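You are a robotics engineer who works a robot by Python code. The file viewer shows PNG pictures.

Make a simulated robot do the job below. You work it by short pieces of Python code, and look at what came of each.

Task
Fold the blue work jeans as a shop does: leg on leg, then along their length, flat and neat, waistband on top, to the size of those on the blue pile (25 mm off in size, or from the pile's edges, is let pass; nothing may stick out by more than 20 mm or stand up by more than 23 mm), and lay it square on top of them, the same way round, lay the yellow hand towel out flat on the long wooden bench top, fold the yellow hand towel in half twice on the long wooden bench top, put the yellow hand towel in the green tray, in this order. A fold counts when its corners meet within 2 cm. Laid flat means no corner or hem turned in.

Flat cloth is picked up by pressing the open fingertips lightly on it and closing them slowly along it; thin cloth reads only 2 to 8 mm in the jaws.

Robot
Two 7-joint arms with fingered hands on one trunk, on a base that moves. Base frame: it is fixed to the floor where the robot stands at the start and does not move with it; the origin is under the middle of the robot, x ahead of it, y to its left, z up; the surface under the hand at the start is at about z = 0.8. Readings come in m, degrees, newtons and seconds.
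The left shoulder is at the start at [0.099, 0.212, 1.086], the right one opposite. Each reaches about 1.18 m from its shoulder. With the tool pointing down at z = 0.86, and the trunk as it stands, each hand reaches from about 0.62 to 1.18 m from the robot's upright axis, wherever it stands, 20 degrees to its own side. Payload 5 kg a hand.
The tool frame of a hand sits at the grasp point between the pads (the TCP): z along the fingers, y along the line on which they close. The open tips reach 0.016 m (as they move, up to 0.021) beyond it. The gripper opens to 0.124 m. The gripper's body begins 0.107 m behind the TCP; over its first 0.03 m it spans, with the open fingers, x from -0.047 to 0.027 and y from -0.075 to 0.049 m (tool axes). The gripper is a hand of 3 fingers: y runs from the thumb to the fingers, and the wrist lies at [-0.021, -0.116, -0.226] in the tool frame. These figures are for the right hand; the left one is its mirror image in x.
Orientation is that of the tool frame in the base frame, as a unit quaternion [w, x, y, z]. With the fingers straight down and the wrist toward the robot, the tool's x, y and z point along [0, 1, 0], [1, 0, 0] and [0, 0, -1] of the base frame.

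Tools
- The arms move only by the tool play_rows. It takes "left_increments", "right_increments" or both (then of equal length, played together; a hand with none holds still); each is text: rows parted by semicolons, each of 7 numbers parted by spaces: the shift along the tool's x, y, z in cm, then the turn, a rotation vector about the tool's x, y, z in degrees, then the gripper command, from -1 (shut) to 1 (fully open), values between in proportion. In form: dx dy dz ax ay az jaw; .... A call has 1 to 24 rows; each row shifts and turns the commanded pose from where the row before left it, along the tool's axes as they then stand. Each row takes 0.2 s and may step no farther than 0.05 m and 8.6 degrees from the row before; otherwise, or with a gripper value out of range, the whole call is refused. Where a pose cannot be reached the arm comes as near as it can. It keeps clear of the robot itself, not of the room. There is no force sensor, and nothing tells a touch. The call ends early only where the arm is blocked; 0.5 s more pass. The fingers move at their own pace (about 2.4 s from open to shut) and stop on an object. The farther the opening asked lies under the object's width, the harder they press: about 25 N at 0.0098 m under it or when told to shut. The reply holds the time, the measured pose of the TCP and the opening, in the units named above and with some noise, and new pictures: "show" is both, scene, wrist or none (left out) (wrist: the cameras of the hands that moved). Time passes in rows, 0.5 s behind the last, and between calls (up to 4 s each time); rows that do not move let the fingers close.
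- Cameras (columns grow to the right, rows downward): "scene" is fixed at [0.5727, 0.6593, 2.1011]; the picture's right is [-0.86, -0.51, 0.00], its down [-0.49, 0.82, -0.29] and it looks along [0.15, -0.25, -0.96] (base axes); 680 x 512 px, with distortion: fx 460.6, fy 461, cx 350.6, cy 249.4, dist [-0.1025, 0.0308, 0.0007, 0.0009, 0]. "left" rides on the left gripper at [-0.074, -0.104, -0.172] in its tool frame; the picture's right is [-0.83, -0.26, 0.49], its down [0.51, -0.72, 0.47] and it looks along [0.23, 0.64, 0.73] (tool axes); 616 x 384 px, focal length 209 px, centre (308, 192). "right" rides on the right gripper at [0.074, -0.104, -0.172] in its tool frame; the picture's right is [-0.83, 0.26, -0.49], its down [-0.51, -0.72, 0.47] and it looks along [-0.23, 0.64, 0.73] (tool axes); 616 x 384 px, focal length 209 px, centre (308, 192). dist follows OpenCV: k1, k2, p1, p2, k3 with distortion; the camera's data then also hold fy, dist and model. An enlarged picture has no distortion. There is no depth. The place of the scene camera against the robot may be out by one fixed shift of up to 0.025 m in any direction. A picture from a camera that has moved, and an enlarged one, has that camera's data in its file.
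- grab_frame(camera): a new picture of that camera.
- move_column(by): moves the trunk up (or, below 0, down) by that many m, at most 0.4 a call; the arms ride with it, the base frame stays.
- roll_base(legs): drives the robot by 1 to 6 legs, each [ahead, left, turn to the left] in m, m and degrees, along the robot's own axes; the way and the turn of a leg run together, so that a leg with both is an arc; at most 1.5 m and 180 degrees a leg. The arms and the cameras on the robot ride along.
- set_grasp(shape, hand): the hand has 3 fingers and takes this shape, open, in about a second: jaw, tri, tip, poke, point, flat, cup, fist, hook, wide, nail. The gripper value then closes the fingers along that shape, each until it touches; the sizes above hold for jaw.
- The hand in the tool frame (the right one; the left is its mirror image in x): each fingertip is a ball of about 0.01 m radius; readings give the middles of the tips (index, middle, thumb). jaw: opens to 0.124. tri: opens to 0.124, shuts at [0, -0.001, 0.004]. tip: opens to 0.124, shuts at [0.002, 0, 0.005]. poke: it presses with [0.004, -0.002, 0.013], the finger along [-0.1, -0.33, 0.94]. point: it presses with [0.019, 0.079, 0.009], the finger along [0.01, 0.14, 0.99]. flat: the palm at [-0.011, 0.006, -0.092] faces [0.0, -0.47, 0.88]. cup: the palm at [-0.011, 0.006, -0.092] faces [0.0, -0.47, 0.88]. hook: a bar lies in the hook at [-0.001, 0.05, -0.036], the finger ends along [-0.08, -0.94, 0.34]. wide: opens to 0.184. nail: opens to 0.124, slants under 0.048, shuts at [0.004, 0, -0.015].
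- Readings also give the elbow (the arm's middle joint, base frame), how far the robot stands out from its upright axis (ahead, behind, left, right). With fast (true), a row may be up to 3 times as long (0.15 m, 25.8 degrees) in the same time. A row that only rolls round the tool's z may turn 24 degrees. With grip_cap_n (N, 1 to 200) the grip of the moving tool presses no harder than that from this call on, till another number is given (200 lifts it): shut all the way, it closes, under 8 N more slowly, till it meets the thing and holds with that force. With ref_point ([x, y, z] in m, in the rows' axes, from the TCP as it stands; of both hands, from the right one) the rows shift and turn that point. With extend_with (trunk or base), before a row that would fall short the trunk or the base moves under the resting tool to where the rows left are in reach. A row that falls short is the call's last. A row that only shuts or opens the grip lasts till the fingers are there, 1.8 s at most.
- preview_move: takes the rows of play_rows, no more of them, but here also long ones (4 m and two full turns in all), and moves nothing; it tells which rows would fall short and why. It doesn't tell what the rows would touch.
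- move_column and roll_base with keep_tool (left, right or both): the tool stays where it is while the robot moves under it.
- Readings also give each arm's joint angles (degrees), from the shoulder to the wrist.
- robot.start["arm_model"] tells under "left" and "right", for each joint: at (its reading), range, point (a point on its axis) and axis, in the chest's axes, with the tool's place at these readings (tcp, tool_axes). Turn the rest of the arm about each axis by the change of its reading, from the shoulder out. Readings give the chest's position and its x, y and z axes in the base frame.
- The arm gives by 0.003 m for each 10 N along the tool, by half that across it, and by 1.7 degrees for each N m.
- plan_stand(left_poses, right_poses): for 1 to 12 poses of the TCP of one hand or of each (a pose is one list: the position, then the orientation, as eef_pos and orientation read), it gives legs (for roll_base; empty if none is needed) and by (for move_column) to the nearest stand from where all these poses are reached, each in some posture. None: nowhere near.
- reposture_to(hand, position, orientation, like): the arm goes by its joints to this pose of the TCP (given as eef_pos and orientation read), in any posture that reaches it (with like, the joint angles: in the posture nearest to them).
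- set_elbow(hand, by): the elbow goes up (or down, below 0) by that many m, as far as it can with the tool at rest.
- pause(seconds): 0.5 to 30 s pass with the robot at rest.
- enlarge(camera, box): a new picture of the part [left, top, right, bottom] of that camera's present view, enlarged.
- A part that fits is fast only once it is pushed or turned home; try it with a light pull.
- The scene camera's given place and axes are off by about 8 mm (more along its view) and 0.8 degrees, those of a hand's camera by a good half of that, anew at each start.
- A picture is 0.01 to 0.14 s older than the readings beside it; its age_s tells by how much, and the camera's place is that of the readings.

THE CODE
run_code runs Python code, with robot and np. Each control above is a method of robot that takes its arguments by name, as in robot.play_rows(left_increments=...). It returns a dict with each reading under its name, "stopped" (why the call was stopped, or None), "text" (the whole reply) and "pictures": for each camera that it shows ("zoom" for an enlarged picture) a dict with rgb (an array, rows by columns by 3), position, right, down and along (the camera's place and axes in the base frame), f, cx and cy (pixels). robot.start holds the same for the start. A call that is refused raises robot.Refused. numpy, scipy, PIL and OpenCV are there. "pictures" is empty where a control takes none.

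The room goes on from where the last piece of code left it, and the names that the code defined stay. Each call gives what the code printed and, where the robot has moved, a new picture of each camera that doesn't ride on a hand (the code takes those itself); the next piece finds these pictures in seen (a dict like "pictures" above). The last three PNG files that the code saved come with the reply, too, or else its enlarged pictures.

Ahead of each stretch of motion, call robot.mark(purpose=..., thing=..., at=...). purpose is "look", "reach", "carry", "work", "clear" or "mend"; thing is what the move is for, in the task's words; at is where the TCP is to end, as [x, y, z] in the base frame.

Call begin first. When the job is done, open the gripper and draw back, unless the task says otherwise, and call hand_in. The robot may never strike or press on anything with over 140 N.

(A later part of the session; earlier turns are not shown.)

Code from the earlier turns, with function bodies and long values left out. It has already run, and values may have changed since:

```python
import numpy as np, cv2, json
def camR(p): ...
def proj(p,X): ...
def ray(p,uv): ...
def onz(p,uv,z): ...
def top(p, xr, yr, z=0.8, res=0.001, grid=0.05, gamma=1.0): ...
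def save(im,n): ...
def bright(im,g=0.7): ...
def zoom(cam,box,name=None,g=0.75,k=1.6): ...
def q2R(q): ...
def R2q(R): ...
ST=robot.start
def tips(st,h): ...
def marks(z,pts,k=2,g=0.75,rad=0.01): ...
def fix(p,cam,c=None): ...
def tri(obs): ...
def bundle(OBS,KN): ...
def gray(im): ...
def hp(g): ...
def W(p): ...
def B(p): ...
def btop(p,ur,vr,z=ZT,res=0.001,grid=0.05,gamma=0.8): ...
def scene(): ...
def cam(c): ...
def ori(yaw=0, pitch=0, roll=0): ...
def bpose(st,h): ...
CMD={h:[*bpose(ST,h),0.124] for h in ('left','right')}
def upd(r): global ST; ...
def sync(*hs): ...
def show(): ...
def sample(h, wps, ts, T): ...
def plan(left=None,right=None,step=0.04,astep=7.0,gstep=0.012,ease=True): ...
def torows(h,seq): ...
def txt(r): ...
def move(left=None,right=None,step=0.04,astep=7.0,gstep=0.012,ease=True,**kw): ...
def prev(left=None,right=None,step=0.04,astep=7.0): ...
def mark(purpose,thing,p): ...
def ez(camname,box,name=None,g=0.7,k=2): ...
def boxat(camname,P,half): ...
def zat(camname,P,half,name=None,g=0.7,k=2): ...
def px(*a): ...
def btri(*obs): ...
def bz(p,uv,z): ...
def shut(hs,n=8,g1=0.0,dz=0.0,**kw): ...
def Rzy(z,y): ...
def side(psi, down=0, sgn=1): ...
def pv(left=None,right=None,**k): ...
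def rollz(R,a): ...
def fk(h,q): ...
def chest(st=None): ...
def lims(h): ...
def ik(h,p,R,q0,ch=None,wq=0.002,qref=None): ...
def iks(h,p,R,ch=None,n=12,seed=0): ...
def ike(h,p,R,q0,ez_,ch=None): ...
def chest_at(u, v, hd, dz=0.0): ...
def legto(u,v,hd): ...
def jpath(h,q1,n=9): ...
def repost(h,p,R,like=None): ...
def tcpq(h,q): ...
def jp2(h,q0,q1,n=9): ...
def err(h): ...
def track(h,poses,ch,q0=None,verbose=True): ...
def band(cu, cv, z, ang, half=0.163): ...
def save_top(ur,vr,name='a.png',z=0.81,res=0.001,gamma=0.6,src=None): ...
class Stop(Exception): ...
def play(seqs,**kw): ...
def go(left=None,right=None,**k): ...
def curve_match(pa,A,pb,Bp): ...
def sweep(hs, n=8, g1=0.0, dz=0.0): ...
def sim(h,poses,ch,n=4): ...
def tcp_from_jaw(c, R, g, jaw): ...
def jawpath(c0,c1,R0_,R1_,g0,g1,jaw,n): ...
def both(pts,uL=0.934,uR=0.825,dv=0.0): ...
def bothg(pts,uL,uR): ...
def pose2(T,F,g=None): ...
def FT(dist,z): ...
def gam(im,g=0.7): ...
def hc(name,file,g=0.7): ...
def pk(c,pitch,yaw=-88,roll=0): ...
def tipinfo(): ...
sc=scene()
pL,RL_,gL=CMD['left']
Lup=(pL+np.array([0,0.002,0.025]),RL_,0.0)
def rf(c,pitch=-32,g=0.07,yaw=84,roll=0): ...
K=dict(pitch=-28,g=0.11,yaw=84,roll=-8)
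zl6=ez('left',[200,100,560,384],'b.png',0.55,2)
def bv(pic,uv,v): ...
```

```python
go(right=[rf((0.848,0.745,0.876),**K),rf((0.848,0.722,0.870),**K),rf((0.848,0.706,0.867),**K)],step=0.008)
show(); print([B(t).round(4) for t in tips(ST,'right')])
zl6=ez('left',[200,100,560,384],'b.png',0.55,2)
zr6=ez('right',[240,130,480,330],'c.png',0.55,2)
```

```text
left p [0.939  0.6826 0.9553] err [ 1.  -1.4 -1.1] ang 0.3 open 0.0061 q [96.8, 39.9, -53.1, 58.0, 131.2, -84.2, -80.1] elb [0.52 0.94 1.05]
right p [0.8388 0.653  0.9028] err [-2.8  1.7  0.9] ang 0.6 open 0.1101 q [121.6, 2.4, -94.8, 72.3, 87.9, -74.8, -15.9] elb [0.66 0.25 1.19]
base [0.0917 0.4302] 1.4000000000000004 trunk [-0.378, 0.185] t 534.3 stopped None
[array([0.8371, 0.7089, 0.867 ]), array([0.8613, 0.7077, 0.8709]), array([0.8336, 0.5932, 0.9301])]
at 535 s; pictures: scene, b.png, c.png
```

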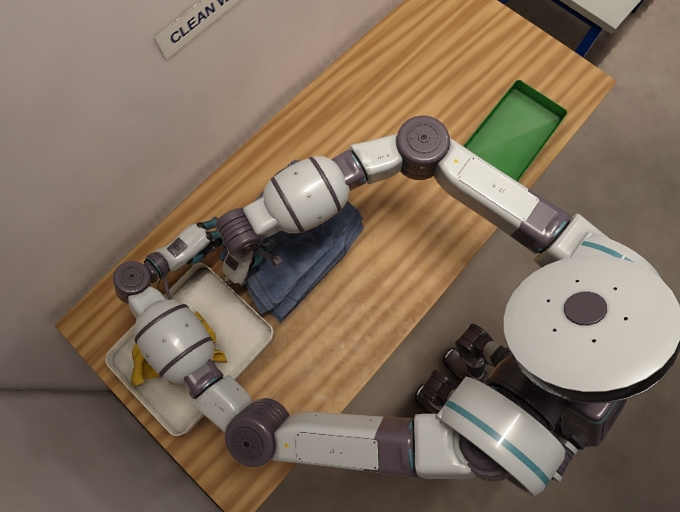

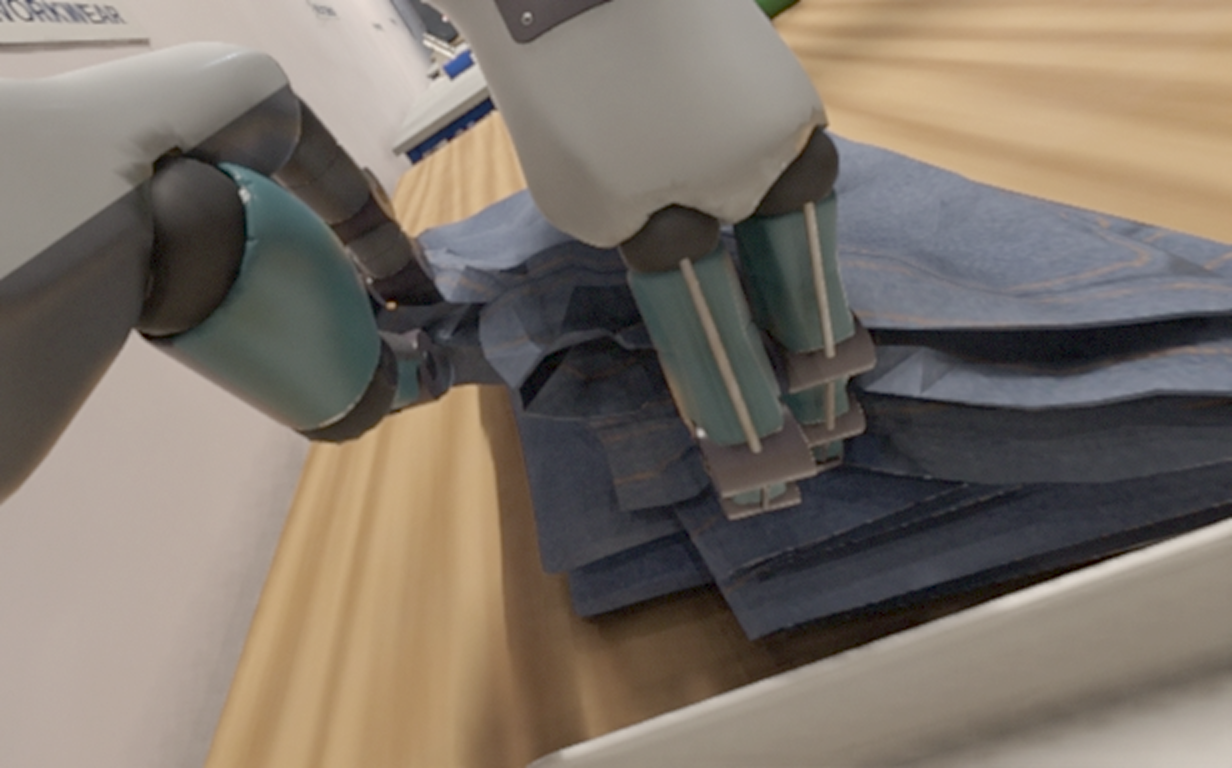

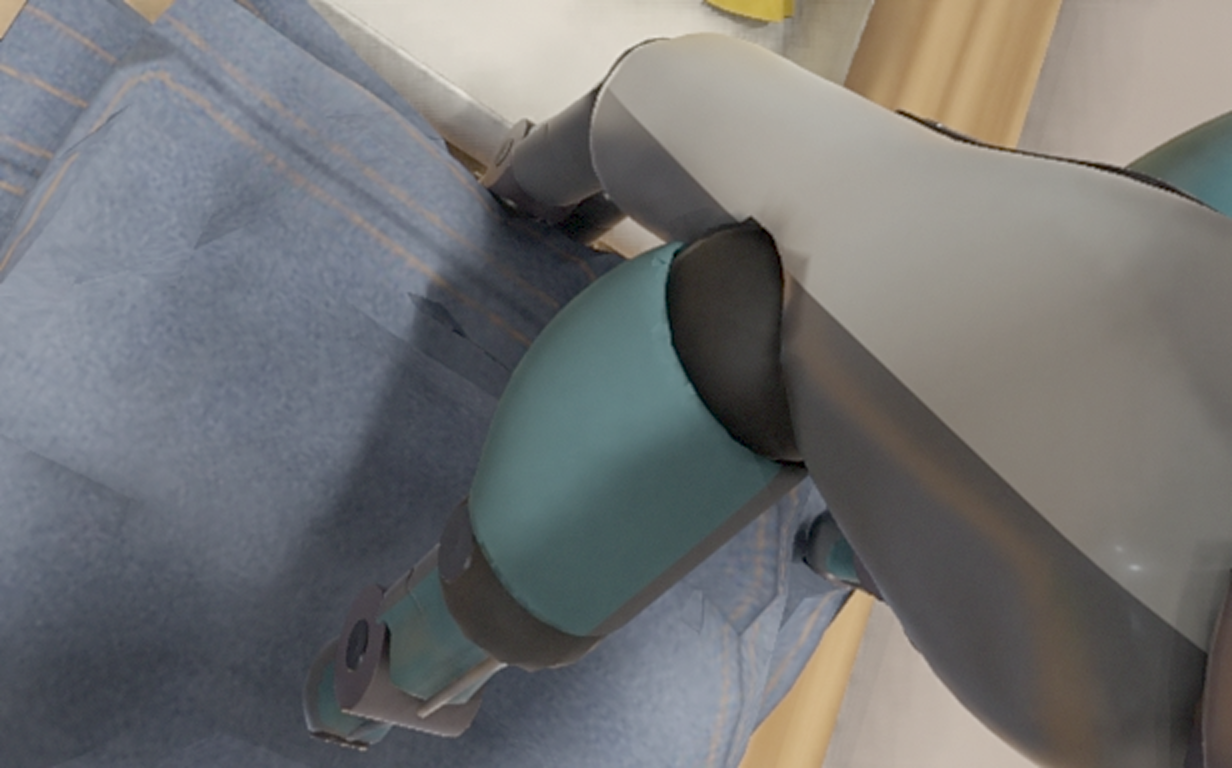

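```python
for uv in [(622,510),(675,503),(590,425),(850,470),(1000,485)]:
    print(uv,[bv(zl6,uv,v).round(3).tolist() for v in (0.69,0.70,0.71,0.72)])
pL2=CMD['left'][0]
go(left=[(pL2+np.array([0,0.002,-0.03]),RL_,0.0)],right=[rf((0.848,0.708,0.8655),**K)],step=0.006)
show(); print([B(t).round(4) for t in tips(ST,'right')])
zl6=ez('left',[200,100,560,384],'b.png',0.5,2)
```

```text
(622, 510) [[0.906, 0.69, 0.852], [0.903, 0.7, 0.863], [0.901, 0.71, 0.874], [0.899, 0.72, 0.885]]
(675, 503) [[0.887, 0.69, 0.844], [0.885, 0.7, 0.856], [0.884, 0.71, 0.867], [0.883, 0.72, 0.878]]
(590, 425) [[0.897, 0.69, 0.895], [0.895, 0.7, 0.904], [0.893, 0.71, 0.912], [0.891, 0.72, 0.921]]
(850, 470) [[0.825, 0.69, 0.825], [0.827, 0.7, 0.837], [0.829, 0.71, 0.85], [0.832, 0.72, 0.862]]
(1000, 485) [[0.781, 0.69, 0.788], [0.785, 0.7, 0.803], [0.79, 0.71, 0.817], [0.795, 0.72, 0.832]]
left p [0.937  0.6862 0.9266] err [-1.   0.2  0.2] ang 0.3 open 0.0059 q [94.9, 39.2, -52.5, 56.6, 130.5, -84.3, -82.4] elb [0.51 0.93 1.03]
right p [0.8408 0.653  0.9022] err [-0.7 -0.3  1.8] ang 0.5 open 0.1099 q [121.5, 2.1, -94.8, 71.9, 88.0, -74.9, -16.2] elb [0.66 0.25 1.19]
base [0.0917 0.4302] 1.4000000000000004 trunk [-0.378, 0.185] t 536.6 stopped None
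[array([0.8398, 0.7062, 0.8678]), array([0.8632, 0.7077, 0.8701]), array([0.8358, 0.5932, 0.9296])]
at 537 s; pictures: scene, b.png
```

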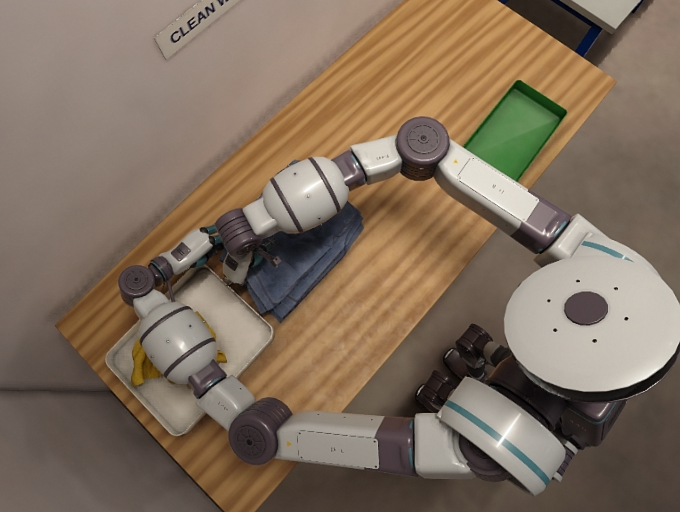

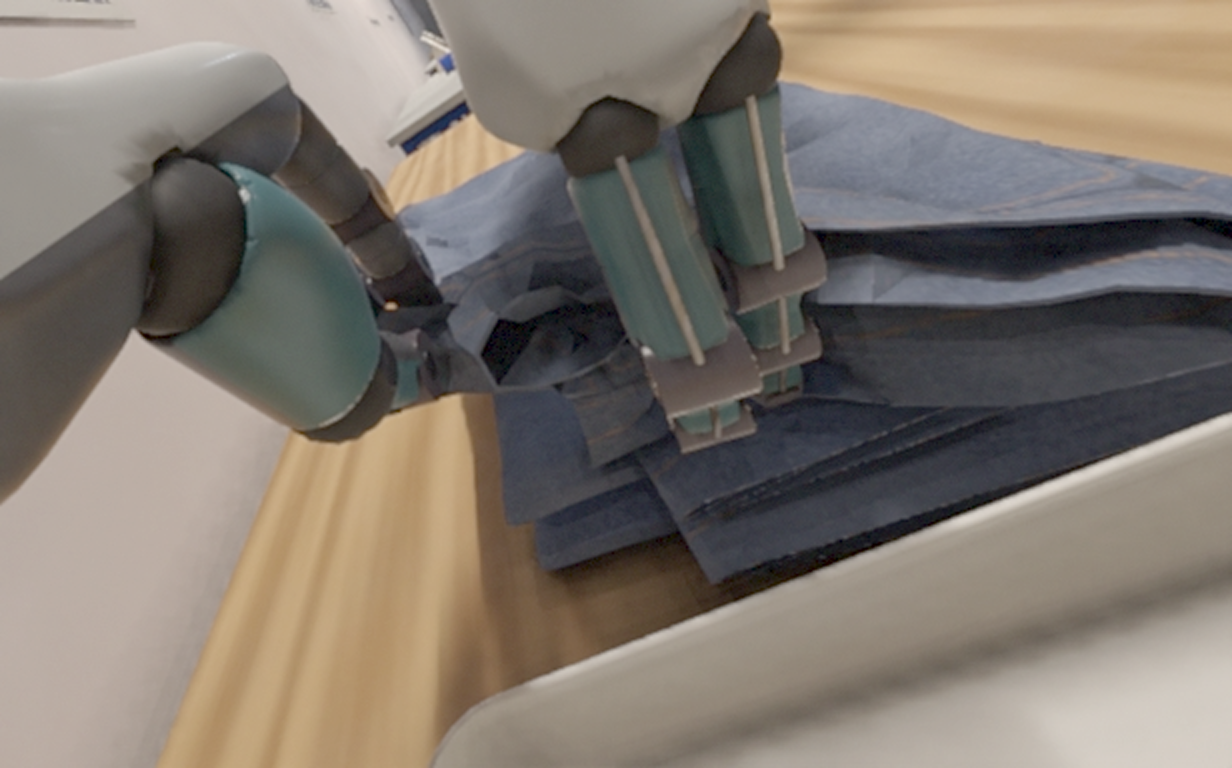

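```python
go(left=[((0.938,0.688,0.886),RL_,0.0)],right=[rf((0.848,0.710,0.8665),**K)],step=0.007)
show(); print([B(t).round(4) for t in tips(ST,'right')])
zl6=ez('left',[200,60,560,344],'a.png',0.5,2)
go(right=[rf((0.848,0.722,0.870),**K),rf((0.84,0.755,0.885),**K)],step=0.006)
show()
zl7=ez('left',[200,60,560,344],'b.png',0.5,2)
zr7=ez('right',[200,130,480,350],'c.png',0.55,2)
```

```text
left p [0.9395 0.6882 0.8869] err [1.5 0.2 0.9] ang 0.4 open 0.0059 q [93.6, 38.5, -53.8, 54.2, 131.0, -84.0, -85.9] elb [0.52 0.93 1.02]
right p [0.8432 0.6553 0.9032] err [1.7 0.  1.8] ang 0.4 open 0.1099 q [121.8, 1.8, -94.6, 71.6, 88.0, -75.3, -16.2] elb [0.66 0.25 1.19]
base [0.0917 0.4302] 1.4000000000000004 trunk [-0.378, 0.185] t 538.7 stopped None
[array([0.8417, 0.71  , 0.8674]), array([0.8657, 0.7098, 0.8709]), array([0.838 , 0.5956, 0.9309])]
left p [0.9395 0.6884 0.8864] err [1.5 0.4 0.4] ang 0.2 open 0.0059 q [93.6, 38.5, -53.8, 54.2, 131.0, -83.9, -86.0] elb [0.51 0.93 1.02]
right p [0.8328 0.7    0.9195] err [-0.8 -0.3 -0.4] ang 0.4 open 0.1101 q [122.8, -3.5, -94.2, 66.8, 89.0, -76.7, -15.7] elb [0.65 0.3  1.2 ]
base [0.0917 0.4302] 1.4000000000000004 trunk [-0.378, 0.185] t 540.9 stopped None
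at 541 s; pictures: scene, a.png, b.png, c.png
```

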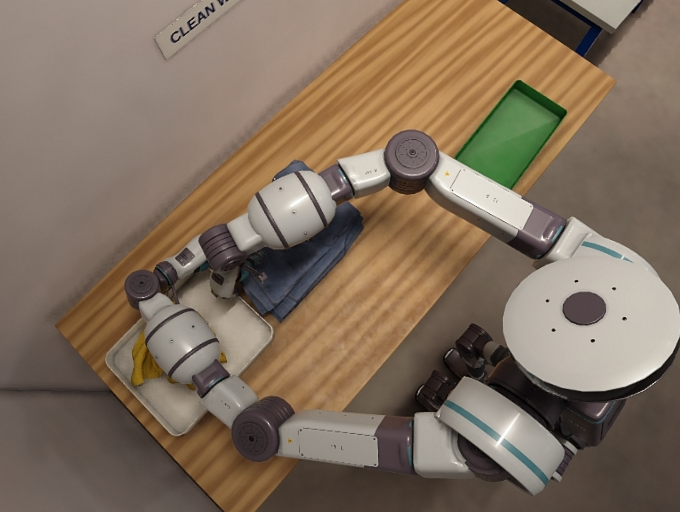

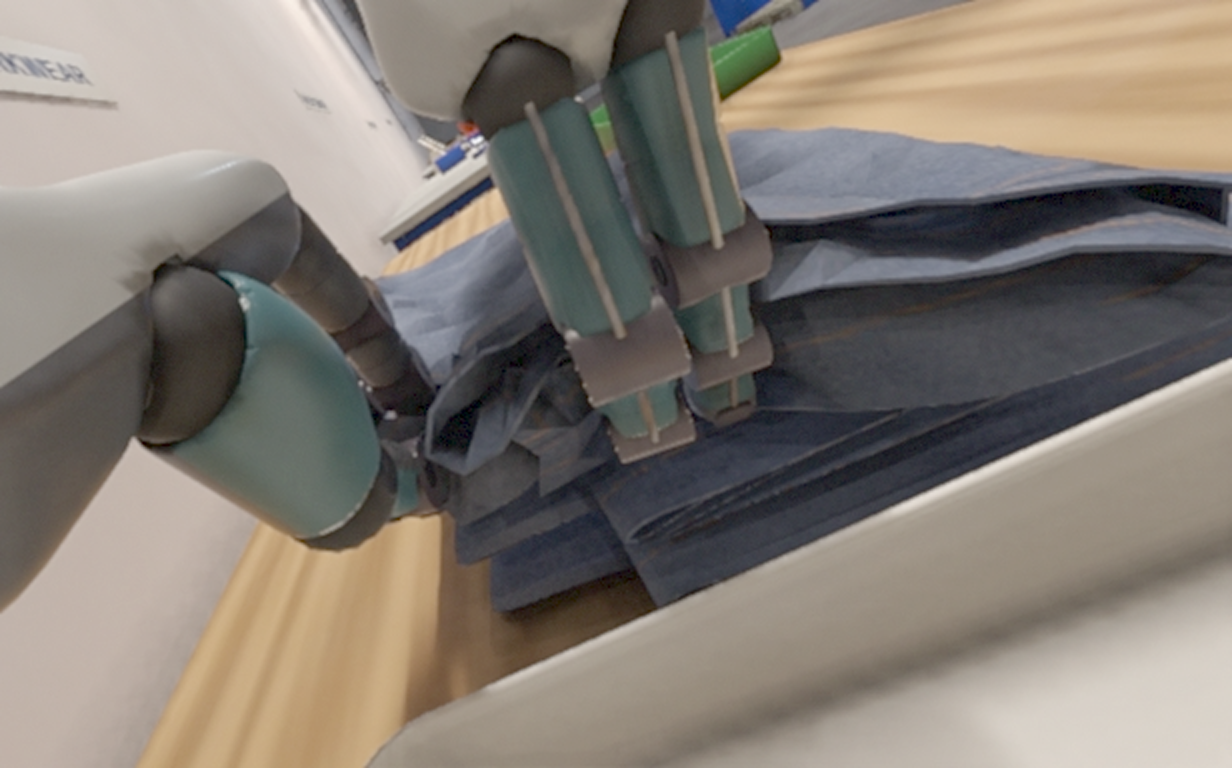

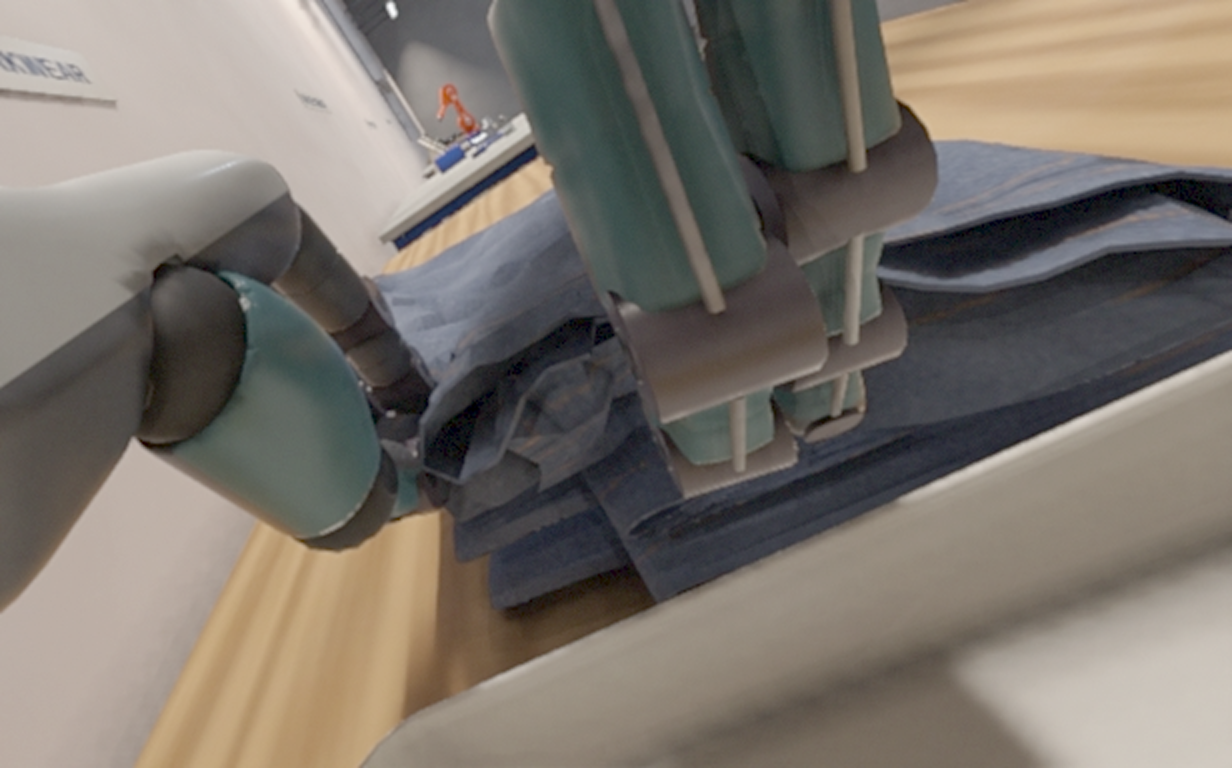

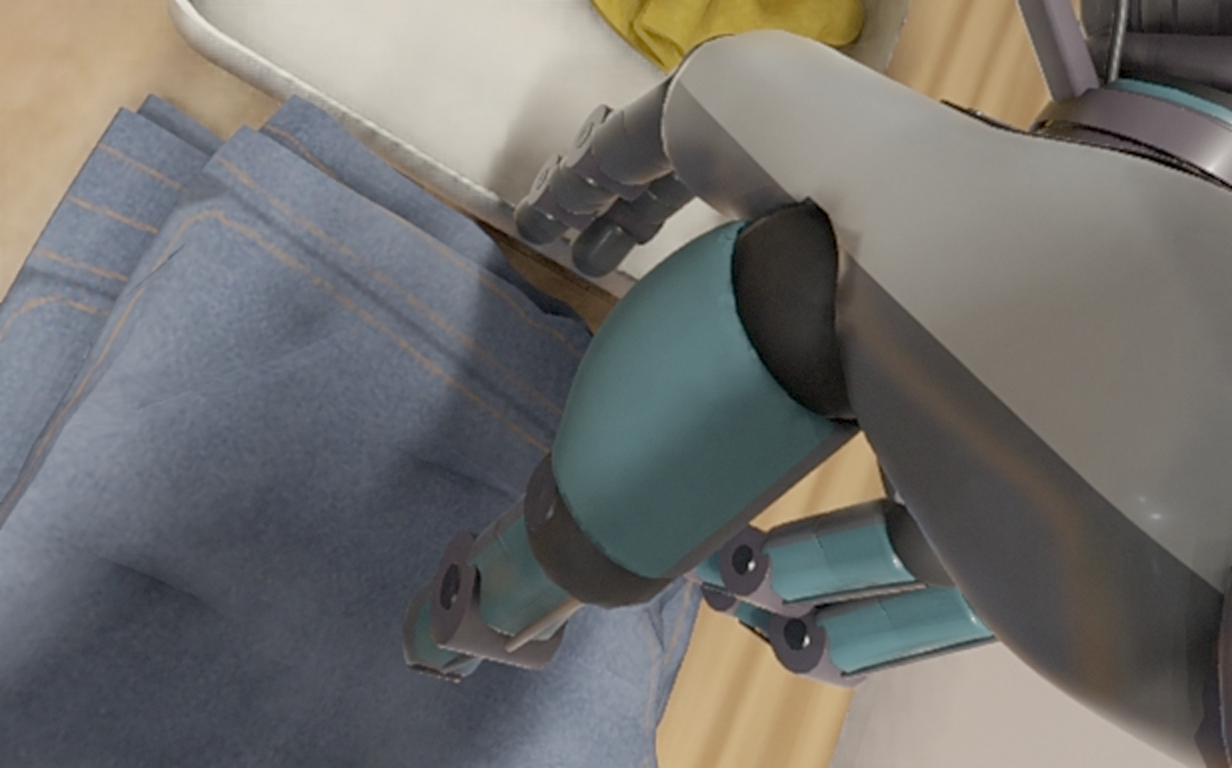

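```python
mark('clear','blue work jeans',(0.63,0.50,0.98))
p,R,g=CMD['right']
go(right=[(p+np.array([-0.02,0.0,0.045]),R,0.10),((0.72,0.64,1.0),ori(72,-12),0.06),((0.635,0.52,0.97),ori(50,5),0.04)])
show()
z5=zat('scene',(0.82,0.68,0.87),0.15,'a.png')
zl7=ez('left',[230,60,616,300],'b.png',0.5,2)
zr7=ez('right',[230,90,450,250],'c.png',0.55,2)
```

```text
left p [0.9396 0.6883 0.8864] err [1.6 0.3 0.4] ang 0.2 open 0.0059 q [93.4, 38.4, -53.9, 53.9, 131.0, -84.0, -86.2] elb [0.52 0.93 1.02]
right p [0.6337 0.5226 0.9687] err [-1.3  2.6 -1.3] ang 0.2 open 0.0396 q [118.4, 38.4, -87.7, 133.8, 56.5, -64.3, 54.1] elb [ 0.58 -0.04  1.17]
base [0.0917 0.4302] 1.4000000000000004 trunk [-0.378, 0.185] t 543.9 stopped None
at 544 s; pictures: scene, a.png, b.png, c.png
```

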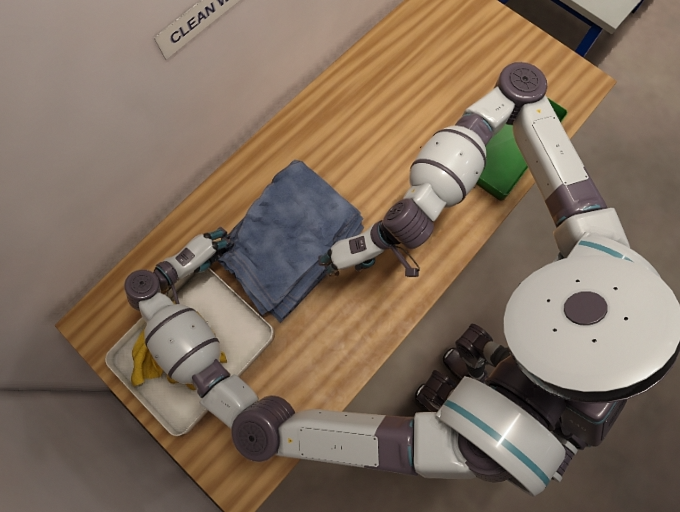

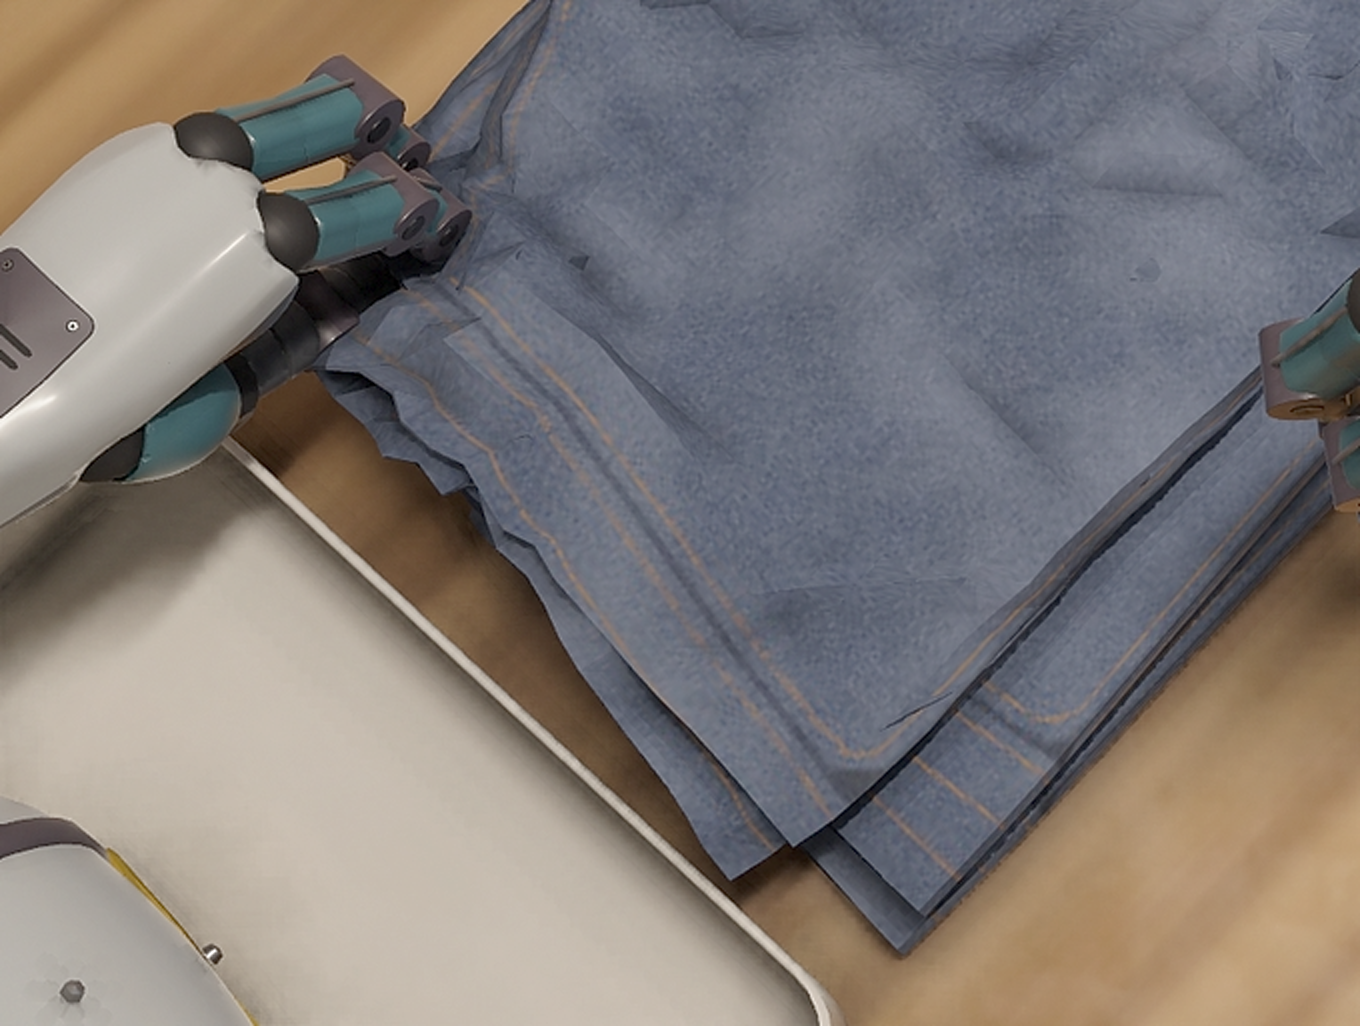

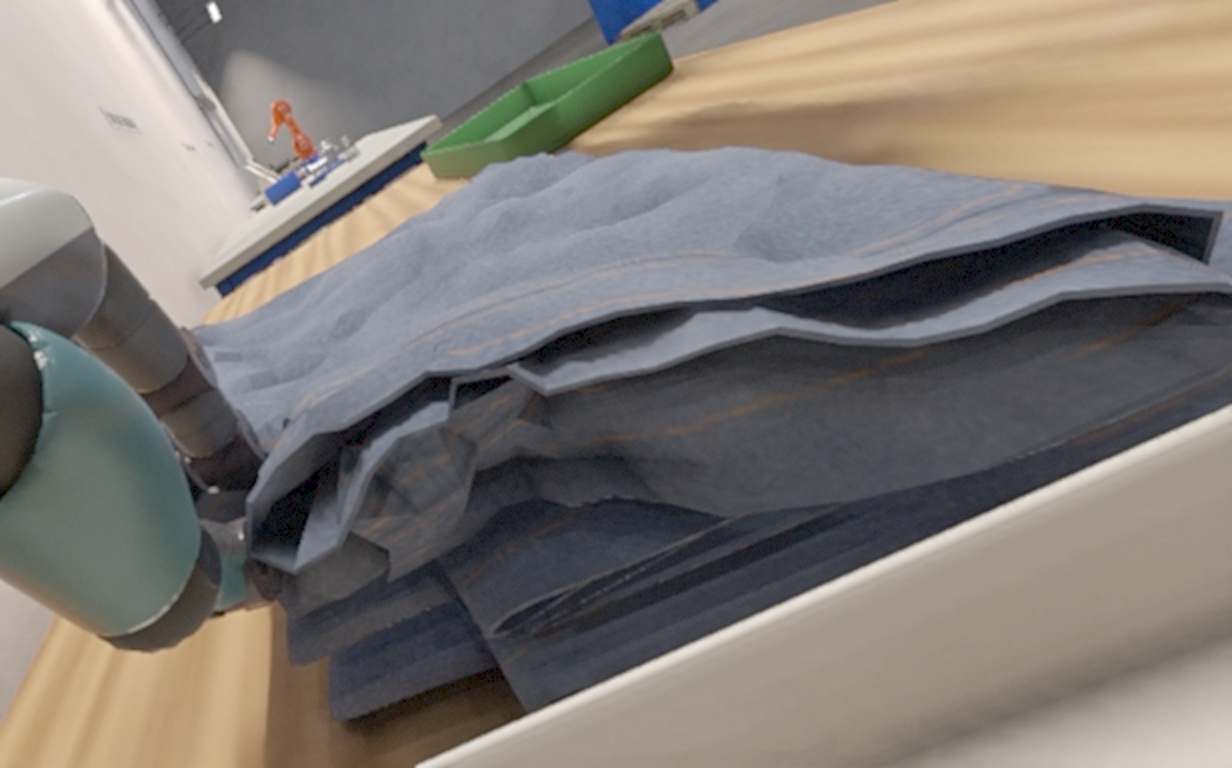

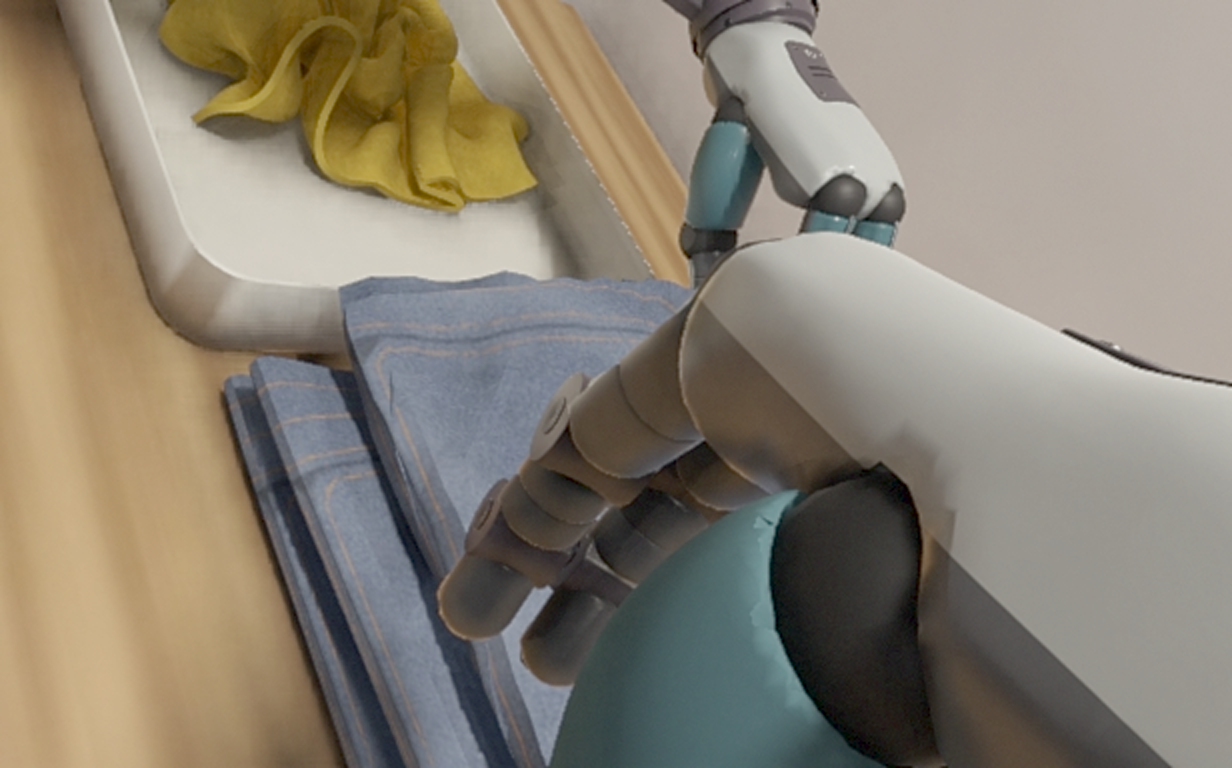

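```python
for k,uv,z in [('L2 near',(731,881),0.885),('L1 near',(792,847),0.885),('pile',(903,955),0.81),('far',(315,368),0.89),('L2 mid',(441,494),0.9),('L2b',(383,457),0.9),('near edge',(1000,650),0.875),('near edge2',(1258,370),0.875)]:
    print(k,bz(z5,uv,z).round(3))
print(btri((z5,(792,847)),(zl7,(1222,214))))
print(btri((z5,(497,550)),(zl7,(548,395))))
print(btri((z5,(441,494)),(zl7,(448,422))))
print(btri((z5,(455,340)),(zl7,(345,395))))
sc=scene()
save(btop(sc,(0.62,1.05),(0.28,0.82),z=0.885,res=0.0005,gamma=0.6),'a.png')
```

```text
L2 near [0.731 0.748 0.885]
L1 near [0.725 0.729 0.885]
pile [0.695 0.73  0.81 ]
far [0.927 0.722 0.89 ]
L2 mid [0.868 0.724 0.9  ]
L2b [0.889 0.728 0.9  ]
near edge [0.723 0.648 0.875]
near edge2 [0.725 0.536 0.875]
(array([0.7283, 0.7301, 0.8675]), [array([-1.,  5.]), array([-13.,   1.])])
(array([0.8444, 0.7249, 0.8994]), [array([0., 0.]), array([-1.,  0.])])
(array([0.8658, 0.7242, 0.9055]), [array([0., 1.]), array([-2.,  0.])])
(array([0.8889, 0.6901, 0.9134]), [array([10., 10.]), array([-15.,   3.])])
at 544 s; pictures: a.png
```

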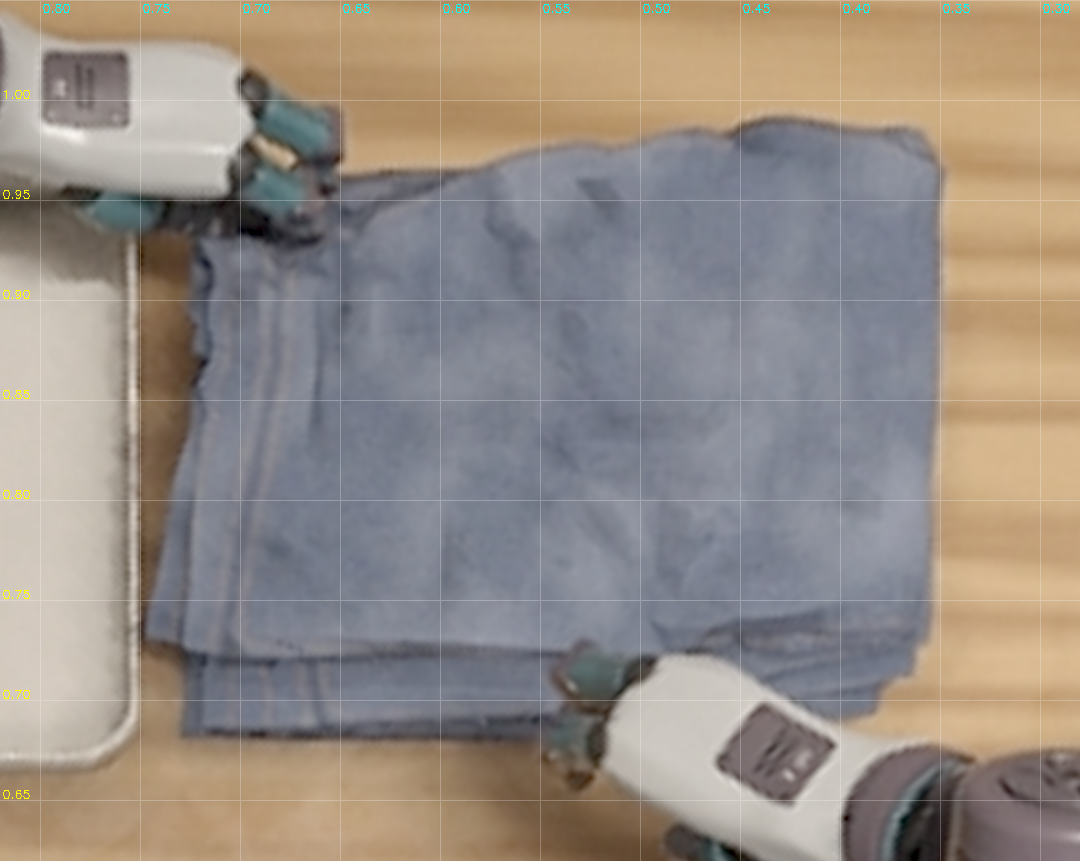

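```python
for uv in [(390,580),(445,555),(500,510),(545,500),(610,500),(720,515),(850,503),(1010,460),(1232,370)]:
    print(uv,bz(zl7,uv,0.853).round(3),bz(zl7,uv,0.86).round(3))
print('pile corner',bz(zl7,(492,635),0.845).round(3))
print(btri((z5,(792,847)),(zr7,(345,305)),(zl7,(1222,214))))
print(btri((z5,(731,881)),(zr7,(340,288))))
print(btri((z5,(922,913)),(zr7,(256,358))))
zl8=ez('left',[430,100,616,260],'b.png',0.5,2)
```

```text
(390, 580) [0.905 0.692 0.853] [0.903 0.702 0.86 ]
(445, 555) [0.886 0.693 0.853] [0.885 0.704 0.86 ]
(500, 510) [0.866 0.686 0.853] [0.866 0.697 0.86 ]
(545, 500) [0.853 0.692 0.853] [0.854 0.702 0.86 ]
(610, 500) [0.84  0.706 0.853] [0.842 0.715 0.86 ]
(720, 515) [0.825 0.728 0.853] [0.827 0.736 0.86 ]
(850, 503) [0.806 0.742 0.853] [0.81  0.749 0.86 ]
(1010, 460) [0.783 0.748 0.853] [0.787 0.755 0.86 ]
(1232, 370) [0.75  0.751 0.853] [0.756 0.757 0.86 ]
pile corner [0.884 0.723 0.845]
(array([0.7282, 0.7298, 0.8671]), [array([1., 4.]), array([ 0., -1.]), array([-14.,   3.])])
(array([0.7376, 0.7479, 0.8574]), [array([-0.,  1.]), array([1., 0.])])
(array([0.6927, 0.7175, 0.8442]), [array([0., 1.]), array([1., 0.])])
at 544 s; pictures: b.png
```

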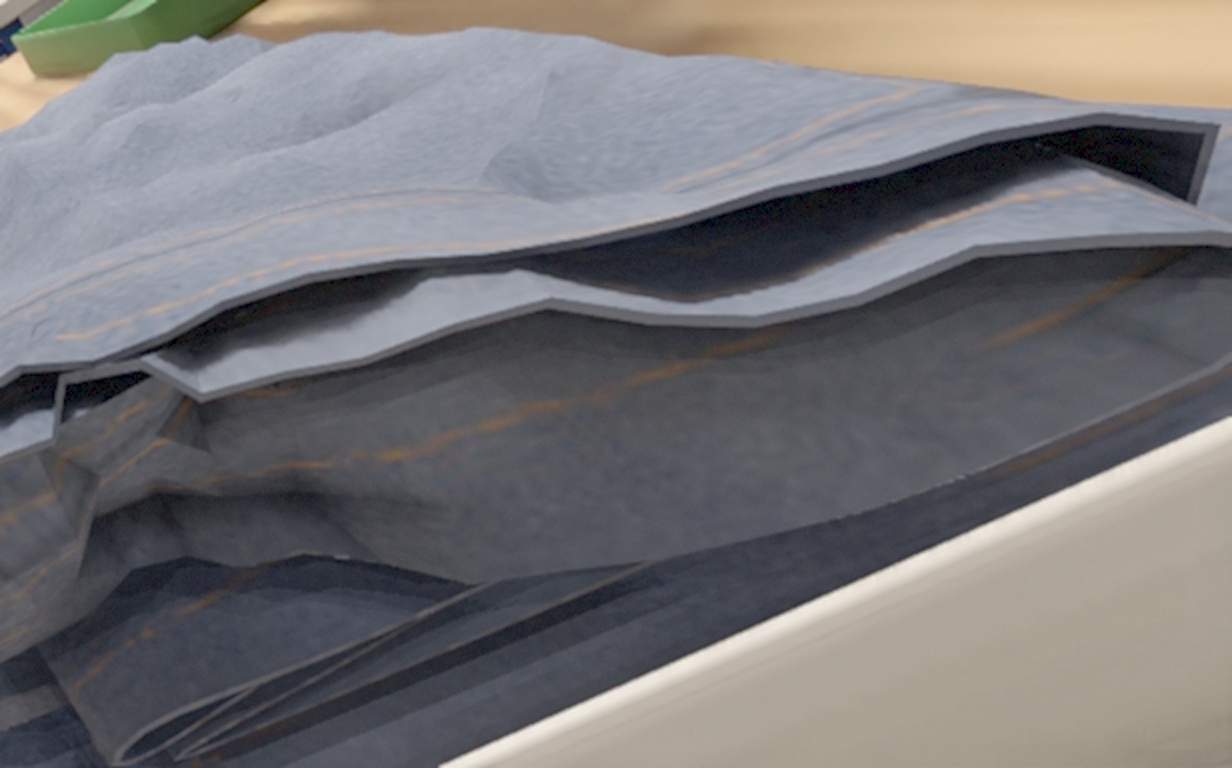

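```python
Rp=pose2((0.711,0.692,0.8645),(0.762,0.703,0.886)); RR=Rp[1]; print(Rp[0],Rp[2])
Rw=[(Rp[0]+np.array([-0.03,-0.04,0.07]),RR,0.045),(Rp[0]+np.array([-0.004,0,0.016]),RR,Rp[2])]
track('right',[(p,R) for p,R,g in Rw]+[(Rp[0]+np.array([-0.025,-0.03,0.02]),RR)],chest())
print(pv(right=Rw))
```

```text
[0.7349 0.6972 0.8789] 0.03622106255567091
   right [0.7  0.66 0.95] [113.  11. -94. 122.  20. -99.  95.] e 0.000 m 16 elb [0.65 0.17 1.12]
   right [0.73 0.7  0.89] [106.   8. -94. 113.  13. -95.  92.] e 0.000 m 20 elb [0.64 0.2  1.06]
   right [0.71 0.67 0.9 ] [103.  11. -92. 119.  11. -98.  90.] e 0.000 m 17 elb [0.63 0.18 1.04]
9 rows: every row is in reach
at 544 s; pictures: scene
```

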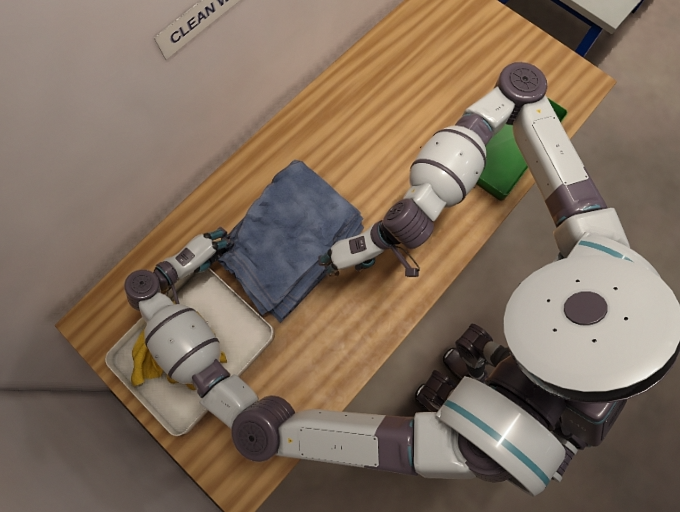

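```python
mark('mend','blue work jeans',tuple(Rp[0]))
go(right=Rw); go(right=[Rp],step=0.006); show(); print([B(t).round(4) for t in tips(ST,'right')])
z5=zat('scene',(0.80,0.68,0.87),0.15,'a.png')
zl8=ez('left',[400,80,616,260],'b.png',0.5,2)
zr8=ez('right',[200,140,460,340],'c.png',0.55,2)
```

```text
left p [0.9391 0.688  0.8866] err [ 1.1 -0.   0.6] ang 0.2 open 0.0059 q [93.9, 38.7, -53.7, 54.6, 131.0, -83.9, -85.5] elb [0.52 0.93 1.02]
right p [0.7331 0.6951 0.88  ] err [-1.8 -2.1  1.1] ang 0.5 open 0.0376 q [108.7, 8.0, -96.9, 112.8, 14.5, -92.9, 95.2] elb [0.65 0.2  1.07]
base [0.0917 0.4302] 1.4000000000000004 trunk [-0.374, 0.19] t 547.5 stopped None
[array([0.7576, 0.7092, 0.8862]), array([0.7632, 0.6855, 0.8865]), array([0.7092, 0.6899, 0.8659])]
at 547 s; pictures: scene, a.png, b.png, c.png
```

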